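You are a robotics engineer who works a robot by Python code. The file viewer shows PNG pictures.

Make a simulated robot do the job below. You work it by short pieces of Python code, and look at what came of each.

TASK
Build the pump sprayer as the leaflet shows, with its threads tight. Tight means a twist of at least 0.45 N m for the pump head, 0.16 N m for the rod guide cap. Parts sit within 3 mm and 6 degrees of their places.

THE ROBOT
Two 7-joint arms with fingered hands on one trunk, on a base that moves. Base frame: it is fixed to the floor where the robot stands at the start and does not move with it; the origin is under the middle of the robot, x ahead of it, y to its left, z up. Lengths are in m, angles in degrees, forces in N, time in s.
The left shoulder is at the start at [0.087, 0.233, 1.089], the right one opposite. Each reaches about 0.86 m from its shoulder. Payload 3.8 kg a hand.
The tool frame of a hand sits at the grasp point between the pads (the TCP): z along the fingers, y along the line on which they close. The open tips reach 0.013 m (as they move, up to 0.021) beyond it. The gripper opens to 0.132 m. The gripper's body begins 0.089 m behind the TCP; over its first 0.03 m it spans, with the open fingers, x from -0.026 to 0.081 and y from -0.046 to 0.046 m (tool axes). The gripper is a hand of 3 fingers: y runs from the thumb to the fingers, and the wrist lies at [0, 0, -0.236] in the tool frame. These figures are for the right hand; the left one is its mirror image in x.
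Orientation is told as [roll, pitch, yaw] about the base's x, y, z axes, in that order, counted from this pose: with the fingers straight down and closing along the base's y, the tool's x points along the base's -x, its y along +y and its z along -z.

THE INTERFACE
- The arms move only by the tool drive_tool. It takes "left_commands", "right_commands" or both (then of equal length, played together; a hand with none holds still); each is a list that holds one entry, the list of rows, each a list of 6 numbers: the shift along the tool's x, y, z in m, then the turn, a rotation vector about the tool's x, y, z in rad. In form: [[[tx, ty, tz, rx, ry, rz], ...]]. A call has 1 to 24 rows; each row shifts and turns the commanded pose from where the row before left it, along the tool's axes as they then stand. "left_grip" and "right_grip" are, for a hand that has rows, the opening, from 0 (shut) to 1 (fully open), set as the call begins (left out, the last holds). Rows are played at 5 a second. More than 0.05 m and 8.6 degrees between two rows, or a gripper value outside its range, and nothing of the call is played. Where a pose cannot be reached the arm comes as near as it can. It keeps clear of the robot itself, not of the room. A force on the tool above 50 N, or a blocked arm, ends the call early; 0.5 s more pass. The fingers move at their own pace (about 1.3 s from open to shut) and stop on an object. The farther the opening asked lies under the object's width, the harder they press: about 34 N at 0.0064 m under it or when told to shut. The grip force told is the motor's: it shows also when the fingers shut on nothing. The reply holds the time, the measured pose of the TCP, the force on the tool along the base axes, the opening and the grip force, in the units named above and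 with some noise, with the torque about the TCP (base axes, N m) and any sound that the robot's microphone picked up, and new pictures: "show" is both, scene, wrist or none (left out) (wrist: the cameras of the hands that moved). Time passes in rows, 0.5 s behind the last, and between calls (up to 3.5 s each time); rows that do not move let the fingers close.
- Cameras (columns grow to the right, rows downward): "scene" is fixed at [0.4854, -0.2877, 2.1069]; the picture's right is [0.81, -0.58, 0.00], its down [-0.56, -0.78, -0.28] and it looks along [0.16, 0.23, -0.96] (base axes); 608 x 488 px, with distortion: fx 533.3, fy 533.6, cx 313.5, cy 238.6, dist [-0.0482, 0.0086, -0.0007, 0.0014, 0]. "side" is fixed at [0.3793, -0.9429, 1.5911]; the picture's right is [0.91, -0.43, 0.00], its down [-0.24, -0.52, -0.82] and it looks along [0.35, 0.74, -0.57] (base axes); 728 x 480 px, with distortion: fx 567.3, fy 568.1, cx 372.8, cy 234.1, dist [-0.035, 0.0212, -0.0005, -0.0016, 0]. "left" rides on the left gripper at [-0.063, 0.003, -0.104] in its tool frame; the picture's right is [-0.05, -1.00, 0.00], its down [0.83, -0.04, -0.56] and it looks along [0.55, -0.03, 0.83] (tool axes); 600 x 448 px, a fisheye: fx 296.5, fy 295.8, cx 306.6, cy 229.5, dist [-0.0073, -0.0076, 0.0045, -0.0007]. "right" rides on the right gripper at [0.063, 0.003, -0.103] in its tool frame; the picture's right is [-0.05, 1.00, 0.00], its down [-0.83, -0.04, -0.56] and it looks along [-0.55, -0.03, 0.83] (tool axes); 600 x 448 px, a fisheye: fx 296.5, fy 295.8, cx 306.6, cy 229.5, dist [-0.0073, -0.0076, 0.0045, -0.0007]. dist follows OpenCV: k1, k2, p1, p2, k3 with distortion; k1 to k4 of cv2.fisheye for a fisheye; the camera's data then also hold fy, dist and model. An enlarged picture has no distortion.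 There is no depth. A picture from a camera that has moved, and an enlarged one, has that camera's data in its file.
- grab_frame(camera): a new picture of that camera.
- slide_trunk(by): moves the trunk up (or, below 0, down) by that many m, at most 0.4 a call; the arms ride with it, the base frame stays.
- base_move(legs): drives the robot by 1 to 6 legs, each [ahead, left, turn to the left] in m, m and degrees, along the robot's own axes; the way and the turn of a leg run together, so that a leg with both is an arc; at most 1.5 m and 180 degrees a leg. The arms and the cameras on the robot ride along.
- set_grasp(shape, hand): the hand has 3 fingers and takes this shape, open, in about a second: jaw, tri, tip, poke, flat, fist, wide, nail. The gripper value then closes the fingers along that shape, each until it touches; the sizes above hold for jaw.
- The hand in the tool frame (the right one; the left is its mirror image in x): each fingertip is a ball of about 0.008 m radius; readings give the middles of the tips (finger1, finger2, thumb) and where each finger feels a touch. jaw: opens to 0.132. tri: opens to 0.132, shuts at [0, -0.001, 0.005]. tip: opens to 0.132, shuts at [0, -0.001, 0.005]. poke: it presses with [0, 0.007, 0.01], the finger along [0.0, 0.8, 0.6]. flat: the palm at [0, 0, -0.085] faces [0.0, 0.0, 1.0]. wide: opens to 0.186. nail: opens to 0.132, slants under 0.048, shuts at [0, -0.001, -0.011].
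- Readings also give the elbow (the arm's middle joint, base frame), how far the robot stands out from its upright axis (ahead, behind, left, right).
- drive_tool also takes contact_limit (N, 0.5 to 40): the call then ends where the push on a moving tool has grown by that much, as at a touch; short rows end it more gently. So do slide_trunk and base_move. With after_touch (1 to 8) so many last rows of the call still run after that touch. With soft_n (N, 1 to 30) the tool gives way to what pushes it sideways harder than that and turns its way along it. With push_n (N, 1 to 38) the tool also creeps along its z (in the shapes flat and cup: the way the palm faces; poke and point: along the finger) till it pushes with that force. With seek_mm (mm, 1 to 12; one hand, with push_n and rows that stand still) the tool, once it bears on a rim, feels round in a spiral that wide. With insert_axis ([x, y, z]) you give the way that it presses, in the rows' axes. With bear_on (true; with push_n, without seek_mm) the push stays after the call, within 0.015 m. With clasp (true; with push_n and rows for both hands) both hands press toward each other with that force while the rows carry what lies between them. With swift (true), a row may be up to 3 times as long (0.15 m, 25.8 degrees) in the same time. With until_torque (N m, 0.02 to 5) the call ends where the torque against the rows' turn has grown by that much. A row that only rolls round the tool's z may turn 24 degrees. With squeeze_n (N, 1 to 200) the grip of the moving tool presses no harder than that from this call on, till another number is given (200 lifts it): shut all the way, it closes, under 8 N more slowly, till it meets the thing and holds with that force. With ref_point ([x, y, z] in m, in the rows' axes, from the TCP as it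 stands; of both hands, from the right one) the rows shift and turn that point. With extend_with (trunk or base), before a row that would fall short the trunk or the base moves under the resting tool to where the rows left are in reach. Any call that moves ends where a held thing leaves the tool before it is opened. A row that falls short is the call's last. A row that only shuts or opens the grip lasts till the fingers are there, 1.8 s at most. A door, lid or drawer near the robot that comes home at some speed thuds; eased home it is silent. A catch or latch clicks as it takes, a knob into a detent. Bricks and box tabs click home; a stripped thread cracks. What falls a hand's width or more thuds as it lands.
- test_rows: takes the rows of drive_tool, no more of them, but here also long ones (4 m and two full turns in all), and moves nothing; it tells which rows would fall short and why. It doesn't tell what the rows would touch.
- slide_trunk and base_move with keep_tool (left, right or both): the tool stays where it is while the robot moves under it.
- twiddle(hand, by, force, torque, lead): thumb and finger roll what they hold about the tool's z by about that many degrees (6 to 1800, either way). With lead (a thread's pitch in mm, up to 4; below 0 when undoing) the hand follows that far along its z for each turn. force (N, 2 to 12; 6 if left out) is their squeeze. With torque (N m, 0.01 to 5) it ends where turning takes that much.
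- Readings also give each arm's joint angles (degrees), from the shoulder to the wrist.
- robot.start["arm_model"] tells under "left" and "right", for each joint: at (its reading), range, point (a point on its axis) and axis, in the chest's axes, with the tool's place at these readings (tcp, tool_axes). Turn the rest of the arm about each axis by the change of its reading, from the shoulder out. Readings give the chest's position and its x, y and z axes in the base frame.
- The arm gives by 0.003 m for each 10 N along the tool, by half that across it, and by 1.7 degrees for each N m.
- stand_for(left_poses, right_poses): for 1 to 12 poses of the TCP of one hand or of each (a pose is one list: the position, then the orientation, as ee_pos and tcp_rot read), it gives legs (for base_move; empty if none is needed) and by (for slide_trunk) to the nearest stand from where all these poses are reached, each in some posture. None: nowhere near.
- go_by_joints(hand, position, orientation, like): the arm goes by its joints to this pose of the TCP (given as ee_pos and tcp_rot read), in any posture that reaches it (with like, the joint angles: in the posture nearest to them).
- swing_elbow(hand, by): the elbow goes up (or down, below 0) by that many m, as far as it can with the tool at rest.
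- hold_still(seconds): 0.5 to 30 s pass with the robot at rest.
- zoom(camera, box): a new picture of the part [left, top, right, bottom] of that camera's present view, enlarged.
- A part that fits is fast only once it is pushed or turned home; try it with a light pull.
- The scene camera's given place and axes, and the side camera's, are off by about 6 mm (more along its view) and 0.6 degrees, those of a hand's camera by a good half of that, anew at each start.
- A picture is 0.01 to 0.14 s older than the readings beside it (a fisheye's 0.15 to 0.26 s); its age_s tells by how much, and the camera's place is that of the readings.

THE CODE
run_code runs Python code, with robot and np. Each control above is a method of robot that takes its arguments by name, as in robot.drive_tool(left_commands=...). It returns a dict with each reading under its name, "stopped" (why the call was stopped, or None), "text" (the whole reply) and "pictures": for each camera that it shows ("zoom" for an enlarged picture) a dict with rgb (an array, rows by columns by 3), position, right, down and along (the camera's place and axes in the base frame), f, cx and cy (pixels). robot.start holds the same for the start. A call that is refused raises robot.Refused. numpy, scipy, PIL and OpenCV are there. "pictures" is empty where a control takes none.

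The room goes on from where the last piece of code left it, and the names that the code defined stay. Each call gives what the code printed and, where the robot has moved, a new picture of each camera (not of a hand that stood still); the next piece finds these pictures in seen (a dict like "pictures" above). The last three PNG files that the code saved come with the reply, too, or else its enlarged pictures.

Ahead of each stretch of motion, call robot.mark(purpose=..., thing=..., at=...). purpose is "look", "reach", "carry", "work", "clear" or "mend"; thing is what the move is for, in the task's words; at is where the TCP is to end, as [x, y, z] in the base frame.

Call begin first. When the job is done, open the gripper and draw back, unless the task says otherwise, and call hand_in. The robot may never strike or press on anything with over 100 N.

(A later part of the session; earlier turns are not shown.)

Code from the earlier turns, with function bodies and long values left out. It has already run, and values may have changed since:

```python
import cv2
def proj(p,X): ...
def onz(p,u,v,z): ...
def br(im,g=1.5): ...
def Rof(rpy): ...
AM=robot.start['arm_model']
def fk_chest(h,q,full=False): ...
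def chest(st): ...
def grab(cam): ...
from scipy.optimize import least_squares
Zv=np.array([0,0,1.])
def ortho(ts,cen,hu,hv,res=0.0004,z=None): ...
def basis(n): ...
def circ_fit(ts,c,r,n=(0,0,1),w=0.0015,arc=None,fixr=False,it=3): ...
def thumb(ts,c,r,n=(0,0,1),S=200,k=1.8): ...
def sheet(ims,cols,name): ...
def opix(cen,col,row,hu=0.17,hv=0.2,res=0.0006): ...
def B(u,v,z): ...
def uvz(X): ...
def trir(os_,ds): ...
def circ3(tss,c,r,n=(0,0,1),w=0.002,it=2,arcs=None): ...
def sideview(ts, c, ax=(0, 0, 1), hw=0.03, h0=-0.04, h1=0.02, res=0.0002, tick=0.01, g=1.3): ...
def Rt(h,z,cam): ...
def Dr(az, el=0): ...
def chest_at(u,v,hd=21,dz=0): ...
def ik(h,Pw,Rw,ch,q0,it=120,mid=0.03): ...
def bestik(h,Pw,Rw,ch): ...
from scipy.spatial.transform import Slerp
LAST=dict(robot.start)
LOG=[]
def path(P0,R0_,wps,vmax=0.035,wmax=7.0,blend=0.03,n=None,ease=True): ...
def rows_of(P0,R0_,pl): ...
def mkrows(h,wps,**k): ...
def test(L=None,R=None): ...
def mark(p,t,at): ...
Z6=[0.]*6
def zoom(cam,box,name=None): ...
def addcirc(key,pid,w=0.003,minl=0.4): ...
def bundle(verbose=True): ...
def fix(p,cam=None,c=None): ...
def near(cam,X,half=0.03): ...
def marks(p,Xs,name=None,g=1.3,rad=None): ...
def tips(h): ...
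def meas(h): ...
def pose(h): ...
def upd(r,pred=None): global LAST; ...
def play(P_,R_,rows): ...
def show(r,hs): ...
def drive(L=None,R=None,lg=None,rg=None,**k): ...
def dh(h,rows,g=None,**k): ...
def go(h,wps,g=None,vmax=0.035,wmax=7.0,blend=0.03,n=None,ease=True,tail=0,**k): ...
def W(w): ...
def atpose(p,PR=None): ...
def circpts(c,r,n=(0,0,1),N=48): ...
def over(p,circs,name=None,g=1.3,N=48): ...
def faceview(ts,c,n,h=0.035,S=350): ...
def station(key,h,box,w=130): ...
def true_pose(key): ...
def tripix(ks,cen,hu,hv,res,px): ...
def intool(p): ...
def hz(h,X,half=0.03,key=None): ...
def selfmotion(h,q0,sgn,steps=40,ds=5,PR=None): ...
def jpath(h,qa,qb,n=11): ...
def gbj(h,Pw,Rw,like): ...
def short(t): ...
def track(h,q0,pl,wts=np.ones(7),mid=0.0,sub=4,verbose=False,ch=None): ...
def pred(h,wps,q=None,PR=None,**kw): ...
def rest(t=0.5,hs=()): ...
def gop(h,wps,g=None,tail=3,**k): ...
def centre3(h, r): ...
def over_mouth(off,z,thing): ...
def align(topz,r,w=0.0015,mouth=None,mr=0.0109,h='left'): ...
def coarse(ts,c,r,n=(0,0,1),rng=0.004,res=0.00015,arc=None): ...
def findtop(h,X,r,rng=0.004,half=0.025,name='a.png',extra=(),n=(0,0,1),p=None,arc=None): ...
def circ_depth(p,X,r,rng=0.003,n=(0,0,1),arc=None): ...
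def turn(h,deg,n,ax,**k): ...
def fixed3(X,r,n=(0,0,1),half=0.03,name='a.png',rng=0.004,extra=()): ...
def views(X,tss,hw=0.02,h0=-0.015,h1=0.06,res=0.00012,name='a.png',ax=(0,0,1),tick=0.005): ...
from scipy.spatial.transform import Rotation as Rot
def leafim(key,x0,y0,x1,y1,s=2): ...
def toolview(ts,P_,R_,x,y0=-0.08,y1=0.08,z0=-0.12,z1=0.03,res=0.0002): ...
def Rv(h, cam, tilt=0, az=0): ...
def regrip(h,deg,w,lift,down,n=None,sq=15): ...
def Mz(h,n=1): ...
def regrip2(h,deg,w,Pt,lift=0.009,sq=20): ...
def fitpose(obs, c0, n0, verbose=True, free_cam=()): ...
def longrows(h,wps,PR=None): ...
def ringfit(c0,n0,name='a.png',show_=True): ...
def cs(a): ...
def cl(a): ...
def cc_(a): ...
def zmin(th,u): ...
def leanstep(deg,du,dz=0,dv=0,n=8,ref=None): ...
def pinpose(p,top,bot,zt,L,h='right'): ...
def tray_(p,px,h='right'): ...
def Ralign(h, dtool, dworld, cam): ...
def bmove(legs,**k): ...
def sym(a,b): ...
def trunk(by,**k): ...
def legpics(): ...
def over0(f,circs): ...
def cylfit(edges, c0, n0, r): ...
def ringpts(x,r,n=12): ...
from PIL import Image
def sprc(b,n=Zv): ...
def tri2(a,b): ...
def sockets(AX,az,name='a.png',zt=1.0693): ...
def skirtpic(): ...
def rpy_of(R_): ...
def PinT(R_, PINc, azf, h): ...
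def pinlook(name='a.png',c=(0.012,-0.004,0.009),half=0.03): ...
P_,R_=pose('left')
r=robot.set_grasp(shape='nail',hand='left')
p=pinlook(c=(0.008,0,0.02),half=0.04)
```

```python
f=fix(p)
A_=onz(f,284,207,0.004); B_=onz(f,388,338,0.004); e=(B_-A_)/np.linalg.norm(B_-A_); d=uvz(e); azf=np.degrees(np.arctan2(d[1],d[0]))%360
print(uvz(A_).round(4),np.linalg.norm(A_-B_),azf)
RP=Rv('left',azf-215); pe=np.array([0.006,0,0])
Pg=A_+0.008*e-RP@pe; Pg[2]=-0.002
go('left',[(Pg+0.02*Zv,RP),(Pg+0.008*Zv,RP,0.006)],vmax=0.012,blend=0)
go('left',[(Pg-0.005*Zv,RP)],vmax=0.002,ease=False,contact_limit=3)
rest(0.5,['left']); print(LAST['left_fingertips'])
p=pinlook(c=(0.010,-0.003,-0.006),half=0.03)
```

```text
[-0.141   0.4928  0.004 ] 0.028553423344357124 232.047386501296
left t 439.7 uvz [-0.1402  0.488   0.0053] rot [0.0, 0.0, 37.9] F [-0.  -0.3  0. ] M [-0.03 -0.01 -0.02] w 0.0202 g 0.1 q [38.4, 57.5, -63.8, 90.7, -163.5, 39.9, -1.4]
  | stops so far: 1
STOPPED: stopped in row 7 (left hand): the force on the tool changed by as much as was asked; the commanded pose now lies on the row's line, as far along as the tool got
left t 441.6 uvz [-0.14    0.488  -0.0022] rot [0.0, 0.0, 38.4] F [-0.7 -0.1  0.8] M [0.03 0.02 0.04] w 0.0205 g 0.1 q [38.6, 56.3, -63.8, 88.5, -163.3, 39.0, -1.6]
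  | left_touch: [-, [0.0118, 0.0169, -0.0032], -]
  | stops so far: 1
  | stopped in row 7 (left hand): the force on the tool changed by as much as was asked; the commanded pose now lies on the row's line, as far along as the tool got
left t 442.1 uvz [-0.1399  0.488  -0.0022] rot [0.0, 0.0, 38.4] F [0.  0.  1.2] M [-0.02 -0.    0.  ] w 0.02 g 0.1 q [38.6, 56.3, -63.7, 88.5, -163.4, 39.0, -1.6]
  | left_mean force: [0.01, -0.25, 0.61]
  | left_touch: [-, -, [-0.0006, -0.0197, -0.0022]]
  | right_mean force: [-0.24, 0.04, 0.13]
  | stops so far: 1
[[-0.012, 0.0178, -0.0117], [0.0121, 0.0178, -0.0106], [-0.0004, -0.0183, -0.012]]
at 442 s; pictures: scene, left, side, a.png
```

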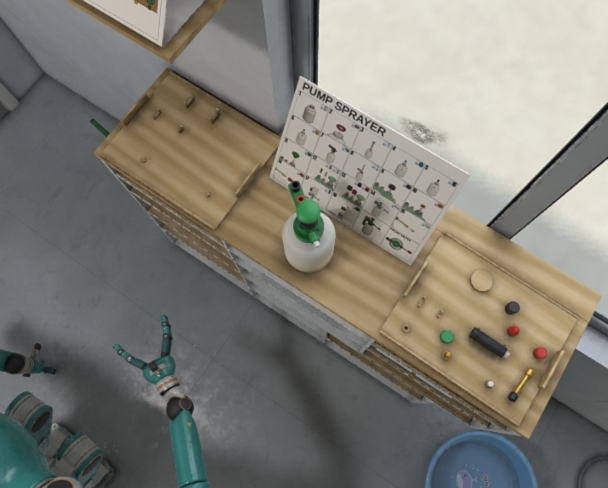

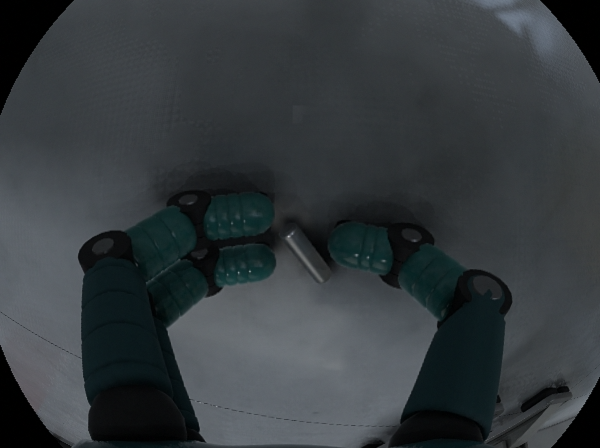

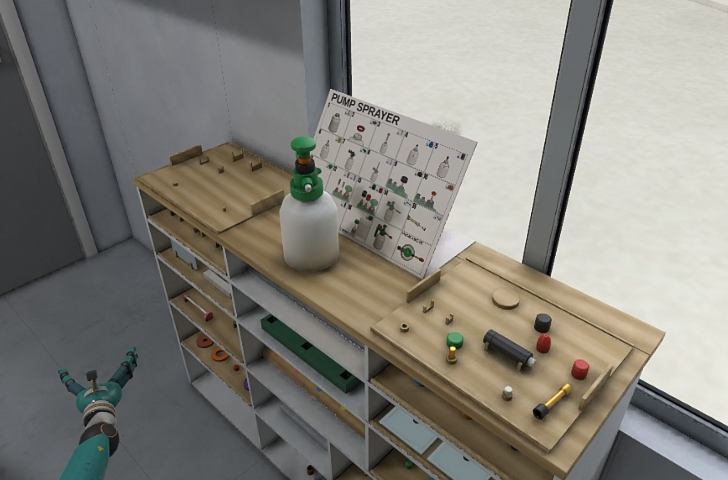

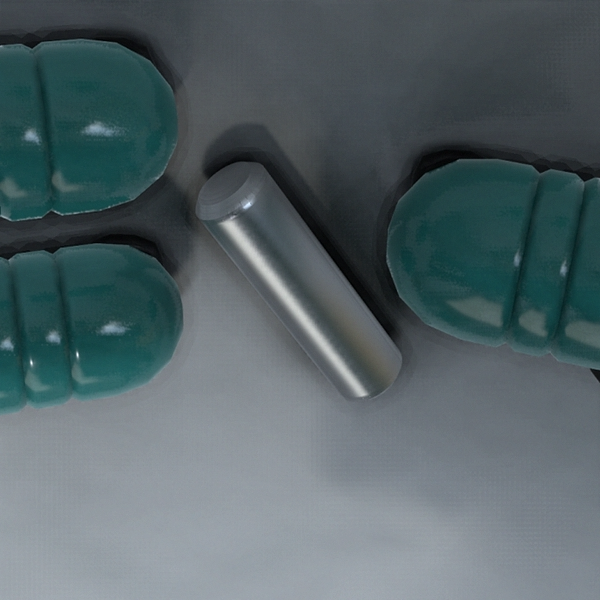

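```python
dh('left',[Z6]*6,0,squeeze_n=5,push_n=3)
print(LAST['left_fingertips'])
p=pinlook(c=(0.010,-0.003,-0.006),half=0.03)
```

```text
left t 443.9 uvz [-0.1398  0.4876 -0.0026] rot [0.0, 0.0, 38.4] F [0.4 0.3 2.7] M [ 0.01  0.07 -0.01] w 0.0001 g 4.8 q [38.7, 56.2, -63.8, 88.4, -163.3, 39.0, -1.7]
  | left_mean force: [0.07, 0.11, 2.99]
  | left_touch: [[-0.0052, 0.0037, -0.0084], [0.0092, 0.0044, -0.0053], [0.0034, -0.0049, -0.0084]]
  | right_mean force: [0.27, 0.33, -0.01]
  | stops so far: 1
[[-0.0124, 0.0058, -0.0119], [0.0121, 0.007, -0.0111], [-0.0009, -0.0098, -0.012]]
at 444 s; pictures: scene, left, side, a.png
```

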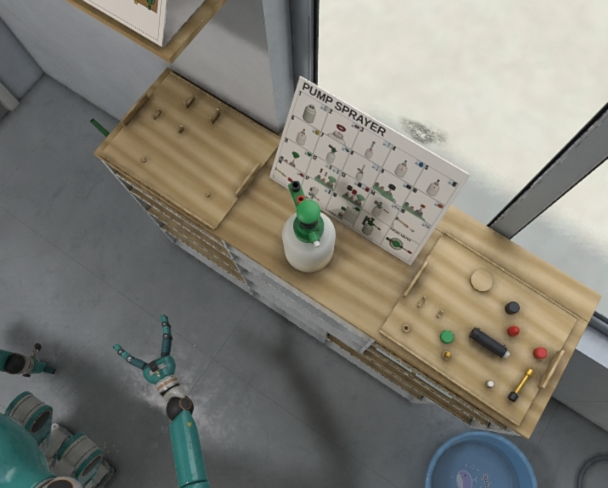

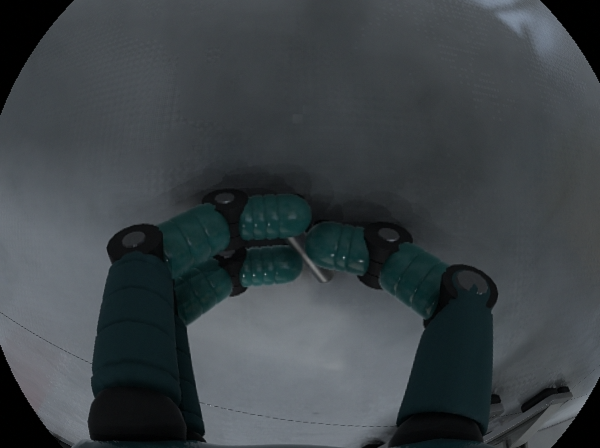

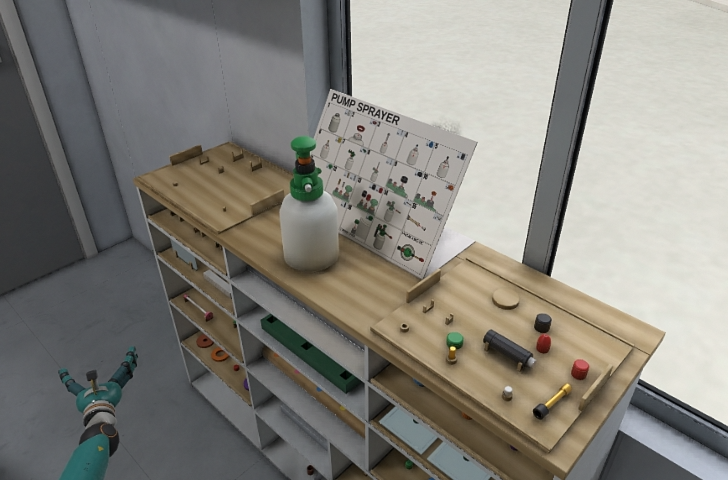

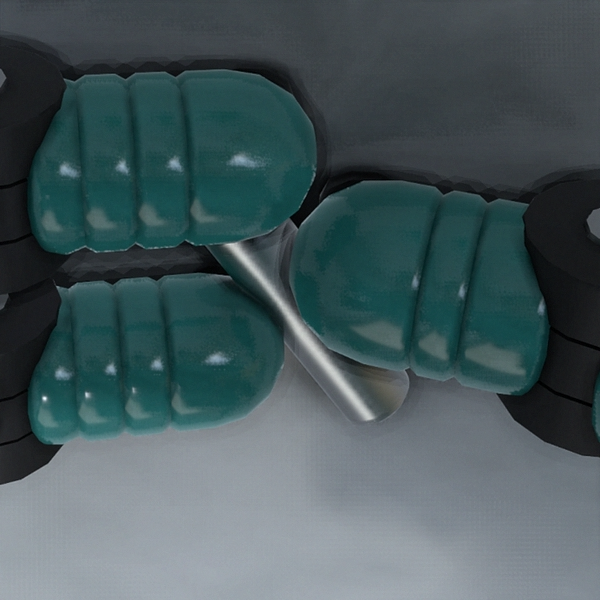

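```python
P_,R_=pose('left')
go('left',[(P_+0.008*Zv,None)],vmax=0.004,ease=False,tail=3)
print(LAST['left_fingertips'])
p=pinlook(c=(0.010,-0.003,-0.006),half=0.03)
```

```text
left t 445.1 uvz [-0.1399  0.4872  0.004 ] rot [0.0, 0.0, 38.4] F [-0.8  0.3 -0.1] M [ 0.02 -0.02 -0.03] w 0.0001 g 4.7 q [38.2, 57.0, -63.4, 90.2, -163.5, 39.9, -1.3]
  | left_mean force: [-0.26, -0.11, -0.05]
  | left_touch: [-, [0.0084, 0.0019, -0.008], [0.0049, -0.0038, -0.0068]]
  | right_mean force: [-0.25, 0.01, -0.17]
  | stops so far: 1
[[-0.012, 0.004, -0.0121], [0.0122, 0.0065, -0.0096], [0.0002, -0.0094, -0.0122]]
at 445 s; pictures: scene, left, side, a.png
```

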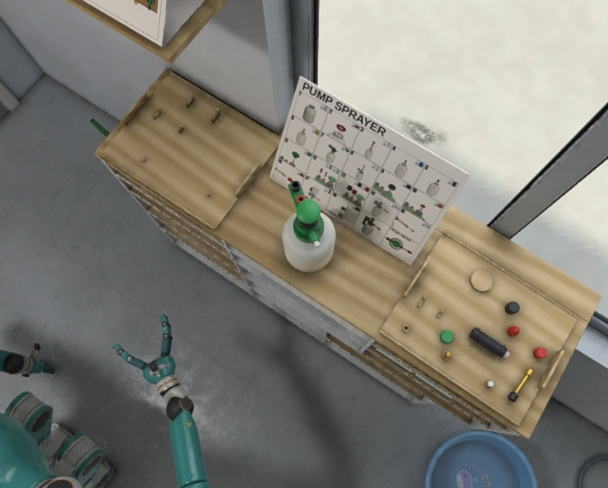

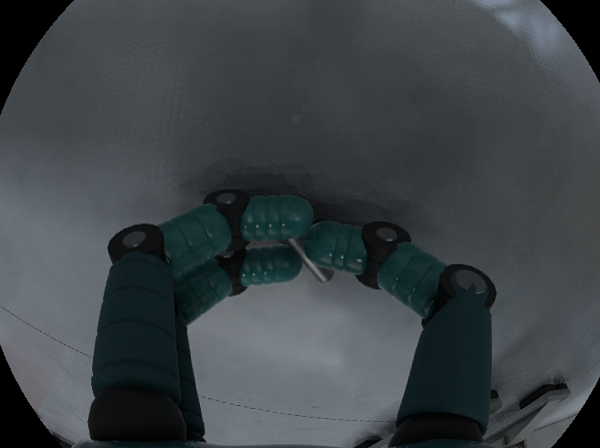

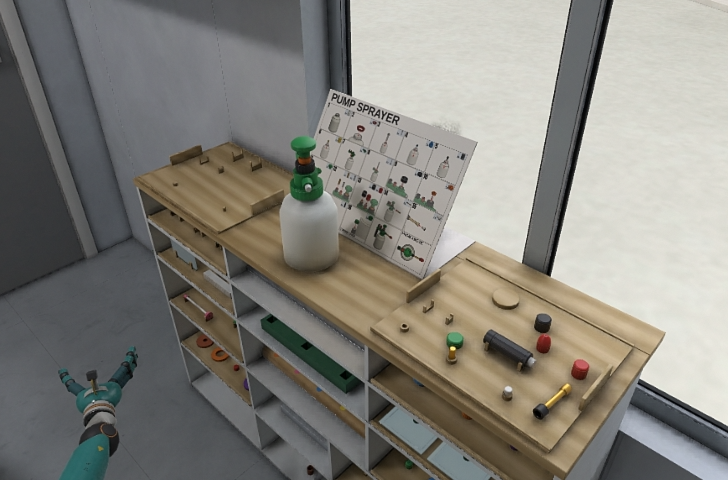

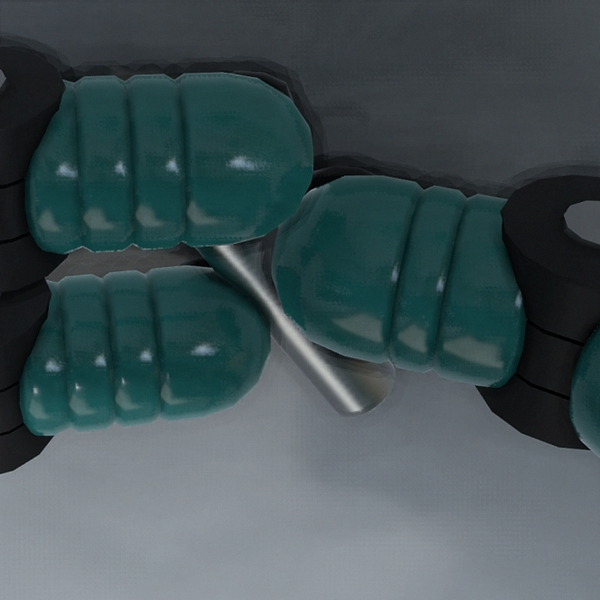

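```python
P_,R_=pose('left'); q=proj(fix(atpose(grab('left'))),P_+R_@np.array([0.010,-0.003,-0.006])); box=[q[0]-45,q[1]-45,q[0]+45,q[1]+45]
a=zoom('left',box)
rest(2,['left']); print(LAST['left_fingertips'])
b=zoom('left',box)
Image.fromarray(np.hstack([br(a['rgb'],1.6),br(b['rgb'],1.6)])).save('a.png')
```

```text
left t 447.1 uvz [-0.1399  0.4871  0.0038] rot [0.0, 0.0, 38.4] F [ 0.6 -0.2 -0.7] M [ 0.01 -0.01 -0.02] w 0.0001 g 5.0 q [38.2, 57.0, -63.4, 90.2, -163.5, 39.9, -1.3]
  | left_mean force: [0.0, 0.06, -0.21]
  | left_touch: [-, [0.0077, 0.002, -0.0075], [0.0047, -0.0037, -0.0077]]
  | right_mean force: [-0.04, -0.06, -0.08]
  | stops so far: 1
[[-0.012, 0.004, -0.0121], [0.0122, 0.0065, -0.0096], [0.0001, -0.0106, -0.0118]]
at 447 s; pictures: scene, side, a.png
```

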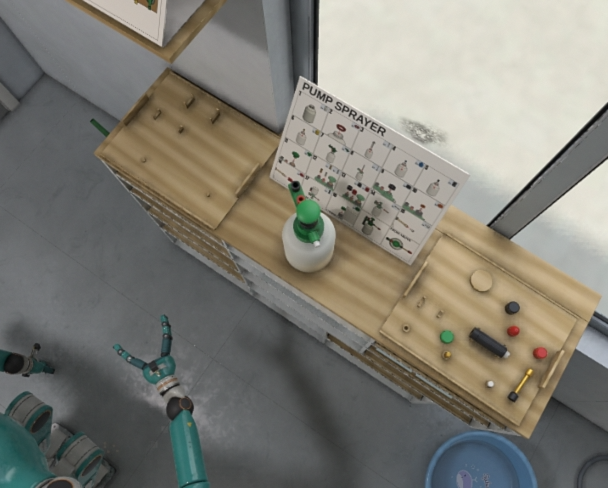

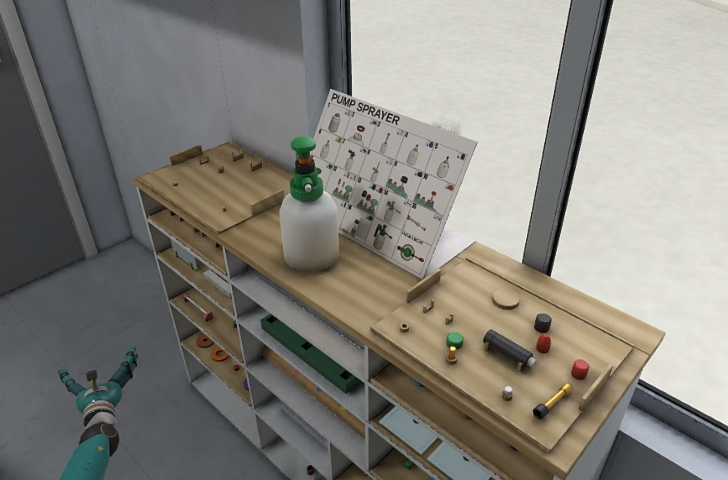

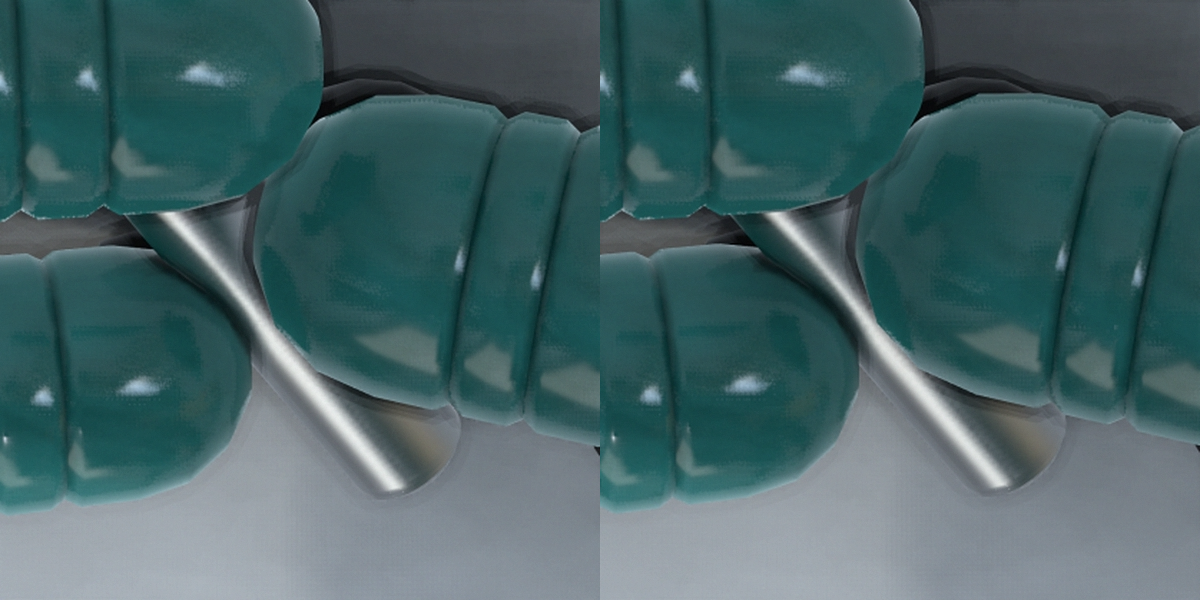

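```python
rest(3,['left']); print(LAST['left_fingertips'])
c_=zoom('left',box)
Image.fromarray(np.hstack([br(b['rgb'],1.6),br(c_['rgb'],1.6)])).save('a.png')
def shift(a,b,sl):
    g=lambda p: np.float32(cv2.cvtColor(p['rgb'],cv2.COLOR_RGB2GRAY))[sl]
    w=cv2.createHanningWindow(g(a).shape[::-1],cv2.CV_32F); return np.round(cv2.phaseCorrelate(g(a),g(b),w)[0],2)
for nm,sl in (('pin end',np.s_[410:530,320:480]),('thumb',np.s_[150:400,380:590]),('f2',np.s_[280:520,0:220]),('f1',np.s_[0:200,0:260])): print(nm,shift(a,b,sl),shift(b,c_,sl))
```

```text
left t 450.1 uvz [-0.1399  0.487   0.0036] rot [0.0, 0.0, 38.4] F [-0.1  0.8  0.1] M [0.02 0.02 0.02] w 0.0001 g 4.2 q [38.2, 57.0, -63.4, 90.2, -163.5, 39.9, -1.3]
  | left_mean force: [-0.02, -0.03, -0.04]
  | left_touch: [-, [0.0073, 0.0018, -0.0068], [0.005, -0.0038, -0.0071]]
  | right_mean force: [-0.17, -0.11, -0.04]
  | stops so far: 1
[[-0.012, 0.004, -0.0121], [0.0122, 0.0065, -0.0096], [0.0001, -0.0106, -0.0118]]
pin end [ 5.27 -3.  ] [-0.03  0.06]
thumb [ 1.25 -0.3 ] [-0.01  0.01]
f2 [ 9.3  -0.84] [0.51 0.02]
f1 [0.55 0.08] [ 0.01 -0.03]
at 450 s; pictures: scene, side, a.png
```

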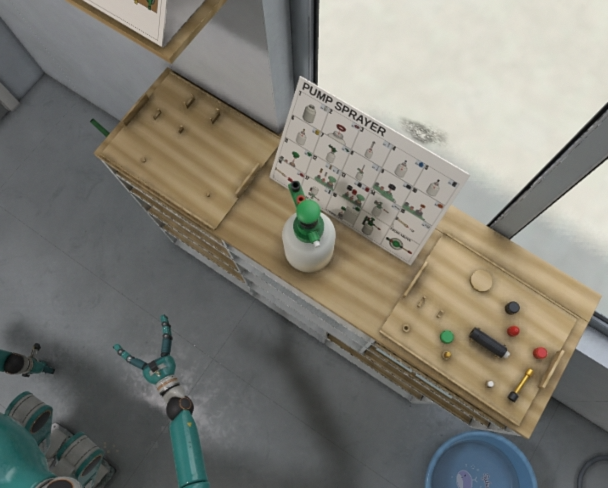

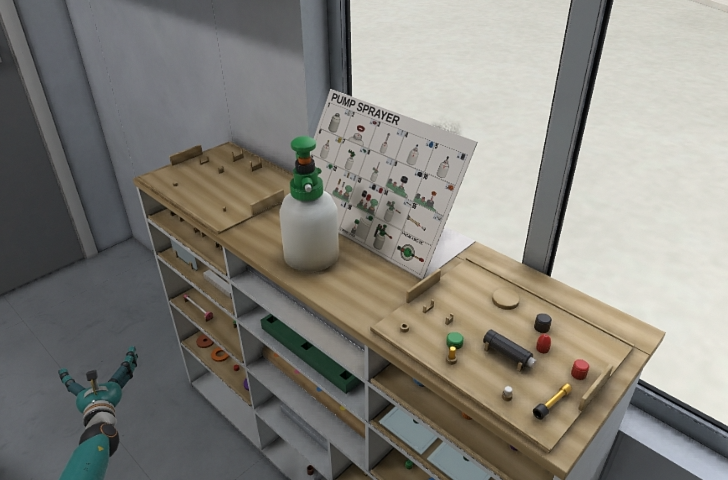

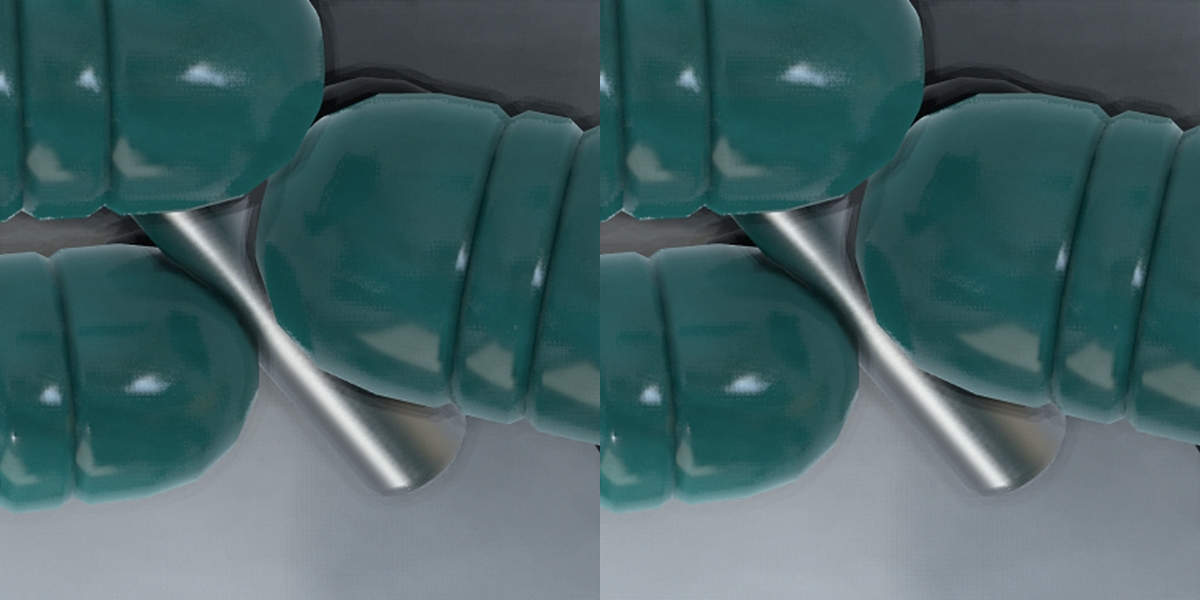

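```python
P_,R_=pose('left')
mark('carry','steel pin',B(0.66,-0.18,1.09))
gop('left',[(P_+0.02*Zv,None,0.008),(P_+B(0.07,0,0.10),None)],vmax=0.025,tail=0)
trunk(0.35)
print(LAST['left_fingertips'],LAST.get('left_touch'))
d_=zoom('left',box); Image.fromarray(np.hstack([br(c_['rgb'],1.6),br(d_['rgb'],1.6)])).save('a.png')
```

```text
left t 452.2 uvz [-0.0694  0.4872  0.1034] rot [0.0, 0.0, 38.4] F [ 0.3 -0.6  0.1] M [-0.02  0.02 -0.02] w 0.0001 g 5.1 q [44.4, 71.0, -60.7, 110.4, -151.0, 50.9, -2.8]
  | left_touch: [[-0.0048, 0.0047, -0.0089], [0.0069, 0.0028, -0.0053], [0.0043, -0.0041, -0.0087]]
  | stops so far: 1
left t 457.1 uvz [-0.0704  0.4861  0.4519] rot [0.1, 0.1, 38.3] F [ 0.2  0.6 -0.2] M [-0.01  0.01  0.01] w 0.0001 g 4.8 q [31.0, 58.7, -53.2, 98.7, -139.2, 56.9, -22.2]
right t 457.1 uvz [0.2276 0.0577 0.9569] rot [-6.4, 86.1, -99.0] F [0.  0.4 0.8] M [ 0.02 -0.01  0.  ] w 0.132 g 0.1 q [85.2, 79.3, -71.8, 101.5, 23.3, 26.0, 148.8]
  | left_touch: [[-0.005, 0.0043, -0.0089], [0.0077, 0.0018, -0.0058], [0.0041, -0.0038, -0.0083]]
  | stops so far: 1
chest [-0.33   0.165  1.076] bow 26.6 [-0.377, 0.105] [0.679, 0.28, 0.566, 0.571]
[[-0.012, 0.004, -0.0121], [0.0119, 0.0067, -0.0114], [0.0001, -0.0106, -0.0118]] [[-0.005, 0.0043, -0.0089], [0.0077, 0.0018, -0.0058], [0.0041, -0.0038, -0.0083]]
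at 457 s; pictures: scene, right, left, side, a.png
```

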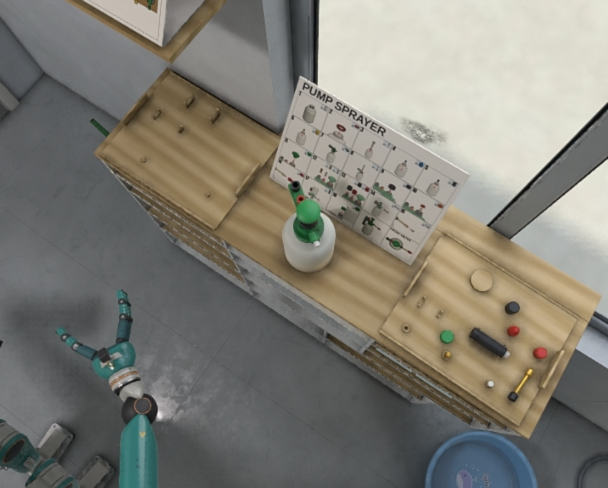

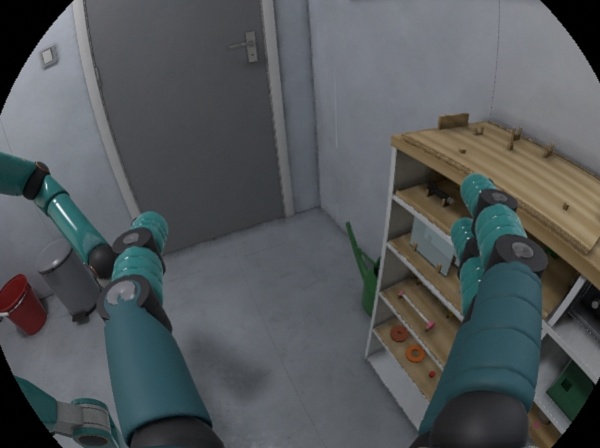

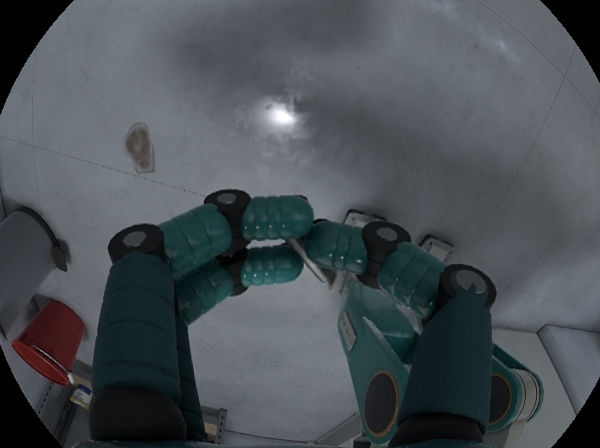

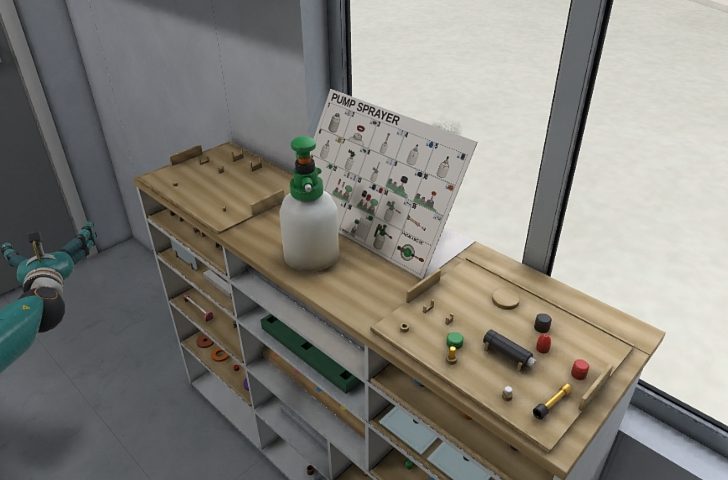

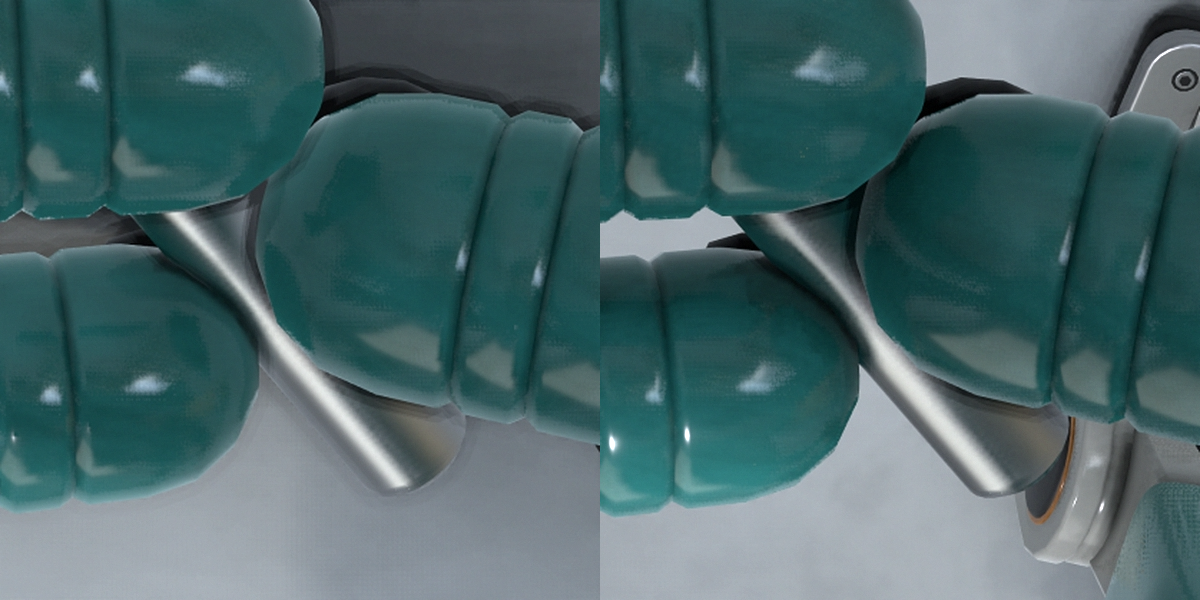

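```python
dpin=np.array([np.cos(np.radians(35)),-np.sin(np.radians(35)),0])
def Rpin(phi,d=None):
    # left hand level, pointing to phi, with the tool direction d straight down
    d=dpin if d is None else d/np.linalg.norm(d); zt=np.array([0,0,1.])-d*d[2]; zt/=np.linalg.norm(zt)
    return np.stack([-Zv,Dr(phi),np.cross(-Zv,Dr(phi))],1)@np.stack([d,zt,np.cross(d,zt)],1).T
bx=uvz(np.r_[LAST['robot x, y, heading'][:2],0]); off=B(bx[0]-0.157,bx[1]+0.28,0)
for phi in (-60,-75,-90):
    R1=Rpin(phi); P_,R_=pose('left'); sl=Slerp([0,1],Rot.from_matrix([R_,R1]))
    wl=[(B(0.58,0.06,0.62)+off,sl(0.25).as_matrix()),(B(0.66,0.02,0.88)+off,sl(0.65).as_matrix()),(B(0.61,-0.07,1.13)+off,R1),(B(0.667,-0.19,1.10)+off,R1)]
    print(phi); pred('left',wl,vmax=0.045); print(robot.test_rows(left_commands=[longrows('left',wl)])['text'][:260])
print(uvz(pose('right')[0]-off))
```

```text
-60
    [  31.   61.  -53.  102. -140.   56.  -22.] 0.0 [-0.23  0.66  0.88]
    [  31.   79.  -45.  118. -144.   46.  -29.] 0.0 [-0.23  0.71  0.97]
    [  21.   94.  -29.  129. -154.   28.  -29.] 0.0 [-0.25  0.73  1.06]
    [ -11.  100.   12.  126. -160.    5.  -33.] 0.0 [-0.27  0.73  1.11]
    [ -41.   97.   55.  128. -159.  -12.  -44.] 0.0 [-0.31  0.72  1.13]
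    [ -33.  103.   62.  126. -153.  -21.  -52.] 0.0 [-0.27  0.72  1.15]
    [ -33.  125.   57.  123.  -94.  -22. -108.] 0.0 [-0.17  0.67  1.2 ]
every row is in reach
left fingertips at the last pose, as now bent (base frame): [[0.028, 0.292, 1.113], [0.039, 0.304, 1.095], [0.026, 0.289, 1.096]]
-75
    [  31.   61.  -53.  102. -140.   56.  -23.] 0.0 [-0.23  0.66  0.88]
    [  31.   84.  -44.  118. -139.   36.  -36.] 0.0 [-0.23  0.72  1.  ]
    [  16.  102.  -24.  123. -144.    4.  -43.] 0.0 [-0.25  0.72  1.11]
    [  13.  125.  -22.  120. -123.  -38.  -70.] 0.0 [-0.22  0.68  1.22]
    [  28.  131.  -20.  116. -130.  -60.  -69.] 0.0 [-0.24  0.66  1.26]
    [ -14.  141.   25.  111. -113.  -51.  -83.] 0.0 [-0.14  0.61  1.26]
every row is in reach
left fingertips at the last pose, as now bent (base frame): [[0.03, 0.295, 1.114], [0.044, 0.304, 1.096], [0.026, 0.292, 1.096]]
-90
    [  31.   61.  -53.  101. -140.   56.  -23.] 0.0 [-0.23  0.66  0.88]
    [  32.   84.  -46.  115. -131.   31.  -44.] 0.0 [-0.23  0.72  1.  ]
    [  94.  105. -112.  119. -142.  -10.  -45.] 0.0 [-0.21  0.71  1.14]
    [  99.  109. -102.  111. -162.  -40.  -38.] 0.0 [-0.23  0.71  1.15]
    [ 103.  108.  -86.  108. -163.  -61.  -43.] 0.0 [-0.22  0.71  1.16]
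    [ 110.   86.  -84.  103. -162.  -49.  -47.] 0.0 [-0.1   0.66  1.14]
    [ 110.   86.  -84.  103. -162.  -49.  -47.] 0.0 [-0.1   0.66  1.14]
every row is in reach
left fingertips at the last pose, as now bent (base frame): [[0.032, 0.297, 1.113], [0.048, 0.302, 1.095], [0.028, 0.296, 1.095]]
[ 0.756  -0.3849  0.9569]
at 457 s; pictures: scene, side
```

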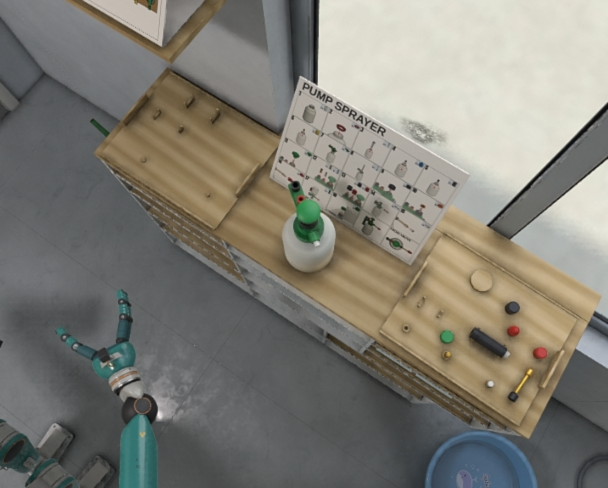

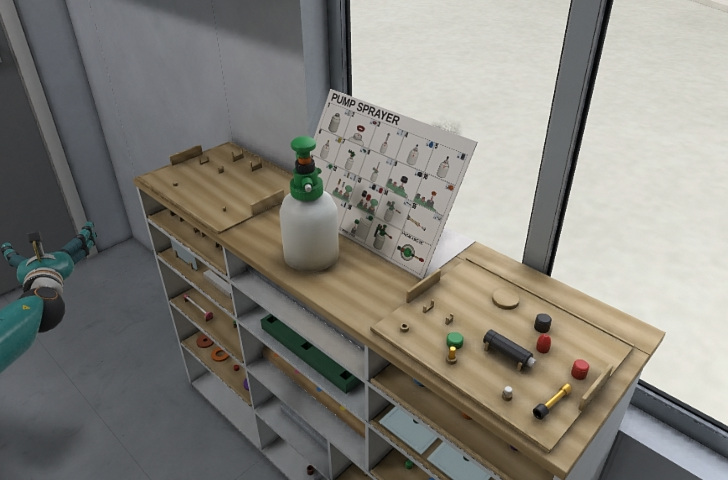

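```python
P_,R_=pose('left')
wl1=[(B(0.70,0.03,0.62)+off,Rv('left',10,10,0)),(B(0.70,-0.02,0.86)+off,Rv('left',-5,15,0)),(B(0.58,-0.03,1.05)+off,Rv('left',-20,22,-10))]
q1=pred('left',wl1,vmax=0.045); print(robot.test_rows(left_commands=[longrows('left',wl1)])['text'][:200])
for phi in (-60,-75,-90):
    R1=Rpin(phi)
    wl=[(B(0.62,-0.09,1.12)+off,R1),(B(0.667,-0.19,1.10)+off,R1)]
    print(phi); q2=pred('left',wl,q=q1,PR=wl1[-1],vmax=0.045); print(robot.test_rows(left_commands=[longrows('left',wl1+wl)])['text'][:200])
```

```text
[  33.   59.  -53.   99. -138.   58.  -23.] 0.0 [-0.23  0.66  0.87]
    [  45.   62.  -51.   99. -129.   64.  -28.] 0.0 [-0.17  0.66  0.9 ]
    [  59.   62.  -51.   92. -122.   68.  -37.] 0.0 [-0.12  0.64  0.93]
    [  69.   69.  -49.  104. -115.   78.  -37.] 0.0 [-0.1   0.65  0.99]
    [  82.   74.  -47.  112. -105.   88.  -39.] 0.0 [-0.08  0.65  1.05]
    [ 91.  86. -41. 126. -91.  92. -40.] 0.0 [-0.12  0.67  1.11]
    [101.  93. -34. 130. -76.  98. -43.] 0.0 [-0.15  0.68  1.16]
    [101.  93. -34. 130. -76.  98. -43.] 0.0 [-0.15  0.68  1.16]
every row is in reach
left fingertips at the last pose, as now bent (base frame): [[-0.092, 0.409, 1.067], [-0.114, 0.412, 1.058], [-0.103, 0.395, 1.062]]
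-60
    [100.  95. -33. 132. -76.  94. -45.] 0.0 [-0.16  0.69  1.16]
    [ 91. 113. -30. 139. -77.  64. -62.] 0.0 [-0.25  0.7   1.19]
    [ 93. 127. -45. 143. -74.  31. -83.] 0.0 [-0.32  0.69  1.21]
    [ 110.  127.  -73.  142.  -55.   14. -126.] 0.0 [-0.32  0.7   1.18]
    [ 161.  127. -126.  138.  -39.   16. -164.] 0.0096 [-0.3   0.72  1.11]
    [ 140.  101. -118.  132. -103.  -18. -104.] 0.0 [-0.18  0.69  1.19]
    [ 136.   96. -113.  131.  -91.  -18. -116.] 0.0 [-0.16  0.68  1.19]
every row is in reach
left fingertips at the last pose, as now bent (base frame): [[0.029, 0.292, 1.113], [0.04, 0.304, 1.095], [0.026, 0.288, 1.096]]
-75
    [100.  95. -33. 132. -76.  94. -46.] 0.0 [-0.16  0.69  1.16]
    [ 90. 113. -31. 137. -72.  64. -66.] 0.0 [-0.25  0.7   1.19]
    [ 94. 125. -46. 139. -61.  36. -95.] 0.0 [-0.31  0.7   1.21]
    [ 111.  125.  -73.  137.  -37.   24. -140.] 0.0 [-0.31  0.71  1.18]
    [ 159.  124. -122.  133.  -31.   28. -164.] 0.009 [-0.29  0.72  1.12]
    [ 146.  115. -108.  142.  -49.    8. -149.] 0.0579 [-0.26  0.71  1.16]
    [  59.   66.  -10.  116.  -53.   38. -166.] 0.0 [-0.12  0.66  0.97]
    [  59.   66.  -10.  116.  -53.   38. -166.] 0.0 [-0.12  0.66  0.97]
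every row is in reach
left fingertips at the last pose, as now bent (base frame): [[0.03, 0.295, 1.113], [0.044, 0.303, 1.095], [0.027, 0.292, 1.096]]
-90
    [100.  95. -33. 131. -76.  93. -46.] 0.0 [-0.16  0.69  1.16]
    [ 90. 119. -36. 135. -64.  52. -81.] 0.0 [-0.28  0.7   1.2 ]
    [ 104.  124.  -64.  133.  -34.   33. -136.] 0.0 [-0.3   0.7   1.19]
    [ 161.  122. -125.  128.  -25.   36. -166.] 0.0156 [-0.28  0.72  1.13]
    [ 145.  111.  -99.  140.  -44.   15. -146.] 0.0922 [-0.23  0.7   1.18]
    [ -22.  124.   64.  133.  -50.   -2. -142.] 0.0877 [-0.18  0.66  1.22]
every row is in reach
left fingertips at the last pose, as now bent (base frame): [[0.032, 0.297, 1.113], [0.048, 0.302, 1.096], [0.028, 0.295, 1.096]]
at 457 s; pictures: scene, side
```

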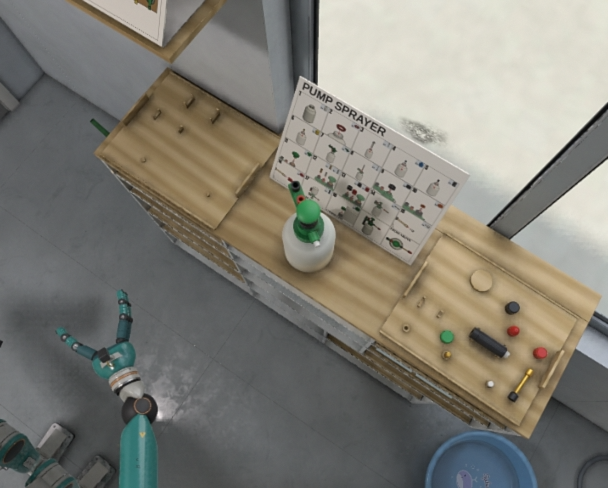

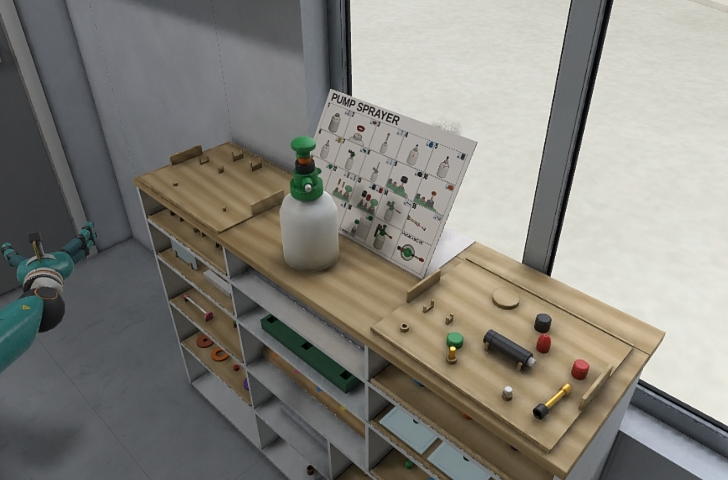

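```python
def postures(h,Pw,Rw,n=60,ch=None,seed=0,prt=True):
    c,Rc=ch or chest(LAST); rg=np.array(AM[h]['range']); Pt=Rc.T@(Pw-c); Rg=Rc.T@Rw; rng=np.random.default_rng(seed); out=[]
    m=rg.mean(1); hw=(rg[:,1]-rg[:,0])/2
    for i in range(n):
        q0=rg[:,0]+(0.1+0.8*rng.random(7))*2*hw
        def f(q):
            P_,A=fk_chest(h,q); return np.r_[Pt-P_,0.3*Rot.from_matrix(Rg@A.T).as_rotvec(),0.001*((q-m)/hw)**3]
        s=least_squares(f,q0,bounds=(rg[:,0],rg[:,1]),x_scale=50,max_nfev=60)
        if np.linalg.norm(s.fun[:6])<5e-4 and not any(np.abs(s.x-o[0]).max()<15 for o in out):
            out.append((s.x,uvz(c+Rc@fk_chest(h,s.x,True)[2][3]),np.abs((s.x-m)/hw).max()))
    out.sort(key=lambda o:o[2])
    if prt:
        for o in out[:5]: print('   ',o[0].round(0),'elbow',o[1].round(2),round(o[2],2))
    return out
for bu in (0.157,0.06):
    off=B(bx[0]-bu,bx[1]+0.28,0)
    for phi in (-65,-85):
        print(bu,phi); _=postures('left',B(0.667,-0.19,1.09)+off,Rpin(phi),n=25)
```

```text
0.157 -65
    [ 53.  47.   4. 125.  91. -49.  40.] elbow [-0.12  0.6   0.88] 0.73
    [ 54.  69. -10. 125. 106. -26.  34.] elbow [-0.14  0.67  0.97] 0.73
    [ 96.  95. -69. 127.  49.  13. 101.] elbow [-0.15  0.69  1.13] 0.76
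    [ 108.   96.  -83.  127. -123.  -16.  -86.] elbow [-0.15  0.69  1.15] 0.76
    [ -25.  129.   44.  120. -105.  -31.  -96.] elbow [-0.16  0.65  1.21] 0.79
0.157 -85
    [ 61.  39.   8. 106. 112. -71.  18.] elbow [-0.08  0.56  0.88] 0.68
    [109.  88. -84. 108.  21.  43. 129.] elbow [-0.11  0.67  1.14] 0.75
    [ 63.  63. -13. 107. 138. -50.   2.] elbow [-0.1   0.64  0.96] 0.84
    [-36. 137.  50.  99.  45.  54. 113.] elbow [-0.12  0.62  1.21] 0.88
    [ -32.  139.   45.   99. -132.  -56.  -69.] elbow [-0.12  0.62  1.22] 0.9
0.06 -65
    [ 64.  39.   3. 103.  93. -57.  26.] elbow [-0.07  0.55  0.89] 0.57
    [111.  83. -85. 105.  36.  22. 116.] elbow [-0.09  0.65  1.14] 0.67
    [ 122.   83. -100.  105. -132.  -26.  -74.] elbow [-0.09  0.65  1.17] 0.8
    [  80.   -1.   42.  104.   60. -102.   15.] elbow [-0.03  0.34  0.88] 0.89
    [  64.   42.    1.  103.  -85.   54. -155.] elbow [-0.07  0.56  0.89] 0.9
0.06 -85
    [ 75.  37.   3.  81. 112. -77.   6.] elbow [-0.03  0.52  0.92] 0.68
    [113.  74. -89.  82.  19.  54. 133.] elbow [-0.05  0.62  1.13] 0.77
    [ 127.   72. -111.   82. -146.  -58.  -57.] elbow [-0.05  0.6   1.18] 0.89
    [  75.   29.   12.   81.  -77.   84. -172.] elbow [-0.02  0.49  0.91] 1.0
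at 457 s; pictures: none, as the robot has not moved
```

```python
for l in LOG:
    if abs(l['time']-324.8)<0.05 or abs(l['time']-334.9)<0.05: print(l['time'],uvz(np.array(l['right_ee_pos'])).round(3),l['right_joint angles'],uvz(Rof(l['right_tcp_rot'])[:,0]).round(2))
off=B(bx[0]-0.15,bx[1]+0.28,0)
RI=Rpin(-76); PLt=B(0.635,-0.075,1.125)
o=postures('left',PLt+off,RI,n=25)
print('right'); o2=postures('right',B(0.608,-0.6365,0.99)+off,Rv('right',30),n=25)
```

```text
324.8 [ 0.612 -0.532  0.874] [72.6, 83.7, -33.6, 115.6, 92.3, -99.1, 20.0] [-0.5   0.87  0.  ]
334.9 [ 0.659 -0.181  1.082] [140.2, 33.9, -75.8, 64.1, 118.5, -104.6, -65.7] [-0.74 -0.67  0.05]
    [ 53.  49.  25. 110. 118. -75.  24.] elbow [-0.13  0.62  0.89] 0.72
    [  2. 118.  17. 107.  34.  54. 125.] elbow [-0.22  0.69  1.2 ] 0.72
    [ 83. 108. -58. 112.  21.  49. 134.] elbow [-0.22  0.71  1.16] 0.78
    [ 68. 107. -42. 111.  20.  49. 136.] elbow [-0.22  0.71  1.15] 0.79
    [ 46.  64.  16. 110. 134. -60.  13.] elbow [-0.17  0.67  0.94] 0.82
right
    [-12. 127.  47. 100. 119. -87.  91.] elbow [-0.18 -0.33  1.23] 0.76
    [ -8. 128.  42. 100. -59.  85. -90.] elbow [-0.18 -0.32  1.24] 0.77
    [ 142.   -3.  103.  108. -109.  -95.  -15.] elbow [-0.02  0.08  1.19] 0.82
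    [119.  98. -76. 108. 109. -98.  98.] elbow [-0.16 -0.35  1.18] 0.85
    [119.  98. -76. 108. -71.  98. -82.] elbow [-0.16 -0.35  1.18] 0.85
at 457 s; pictures: none, as the robot has not moved
```

```python
def iklike(h,Pw,Rw,q0,w=0.00002,ch=None):
    c,Rc=ch or chest(LAST); rg=np.array(AM[h]['range']); Pt=Rc.T@(Pw-c); Rg=Rc.T@Rw; q0=np.array(q0,float)
    def f(q):
        P_,A=fk_chest(h,q); return np.r_[Pt-P_,0.3*Rot.from_matrix(Rg@A.T).as_rotvec(),w*(q-q0)]
    s=least_squares(f,np.clip(q0,rg[:,0]+1,rg[:,1]-1),bounds=(rg[:,0],rg[:,1]),x_scale=50)
    return s.x.round(0),round(np.linalg.norm(s.fun[:6]),4),uvz(c+Rc@fk_chest(h,s.x,True)[2][3]).round(2)
for bu in (0.15,0.10):
  off=B(bx[0]-bu,bx[1]+0.28,0)
  for phi in (-78,-85):
    for X in (B(0.645,-0.09,1.12),B(0.667,-0.19,1.10),B(0.667,-0.19,1.08)):
        print(bu,phi,uvz(X),iklike('left',X+off,Rpin(phi),[135,90,-110,110,-135,-45,-65]))
```

```text
0.15 -78 [ 0.645 -0.09   1.12 ] (array([ 135.,  104., -115.,  110., -157.,  -51.,  -51.]), np.float64(0.0), array([-0.2 ,  0.7 ,  1.18]))
0.15 -78 [ 0.667 -0.19   1.1  ] (array([ 134.,   90., -114.,  113., -140.,  -38.,  -67.]), np.float64(0.0), array([-0.13,  0.66,  1.19]))
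0.15 -78 [ 0.667 -0.19   1.08 ] (array([ 131.,   89., -114.,  113., -139.,  -39.,  -71.]), np.float64(0.0), array([-0.12,  0.66,  1.18]))
0.15 -85 [ 0.645 -0.09   1.12 ] (array([ 136.,   99., -116.,  103., -157.,  -61.,  -51.]), np.float64(0.0), array([-0.17,  0.69,  1.18]))
0.15 -85 [ 0.667 -0.19   1.1  ] (array([ 134.,   86., -115.,  106., -145.,  -48.,  -62.]), np.float64(0.0), array([-0.11,  0.65,  1.19]))
0.15 -85 [ 0.667 -0.19   1.08 ] (array([ 131.,   85., -115.,  106., -144.,  -48.,  -66.]), np.float64(0.0), array([-0.1 ,  0.65,  1.19]))
0.1 -78 [ 0.645 -0.09   1.12 ] (array([ 136.,   95., -117.,   98., -152.,  -55.,  -53.]), np.float64(0.0), array([-0.15,  0.68,  1.19]))
0.1 -78 [ 0.667 -0.19   1.1  ] (array([ 133.,   82., -114.,  101., -140.,  -44.,  -64.]), np.float64(0.0), array([-0.09,  0.64,  1.19]))
0.1 -78 [ 0.667 -0.19   1.08 ] (array([ 130.,   82., -114.,  101., -139.,  -44.,  -68.]), np.float64(0.0), array([-0.09,  0.64,  1.18]))
0.1 -85 [ 0.645 -0.09   1.12 ] (array([ 134.,   90., -118.,   91., -153.,  -66.,  -52.]), np.float64(0.0), array([-0.13,  0.66,  1.19]))
0.1 -85 [ 0.667 -0.19   1.1  ] (array([ 132.,   78., -115.,   93., -144.,  -54.,  -60.]), np.float64(0.0), array([-0.08,  0.62,  1.19]))
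0.1 -85 [ 0.667 -0.19   1.08 ] (array([ 130.,   78., -115.,   94., -144.,  -54.,  -63.]), np.float64(0.0), array([-0.07,  0.62,  1.18]))
at 457 s; pictures: none, as the robot has not moved
```

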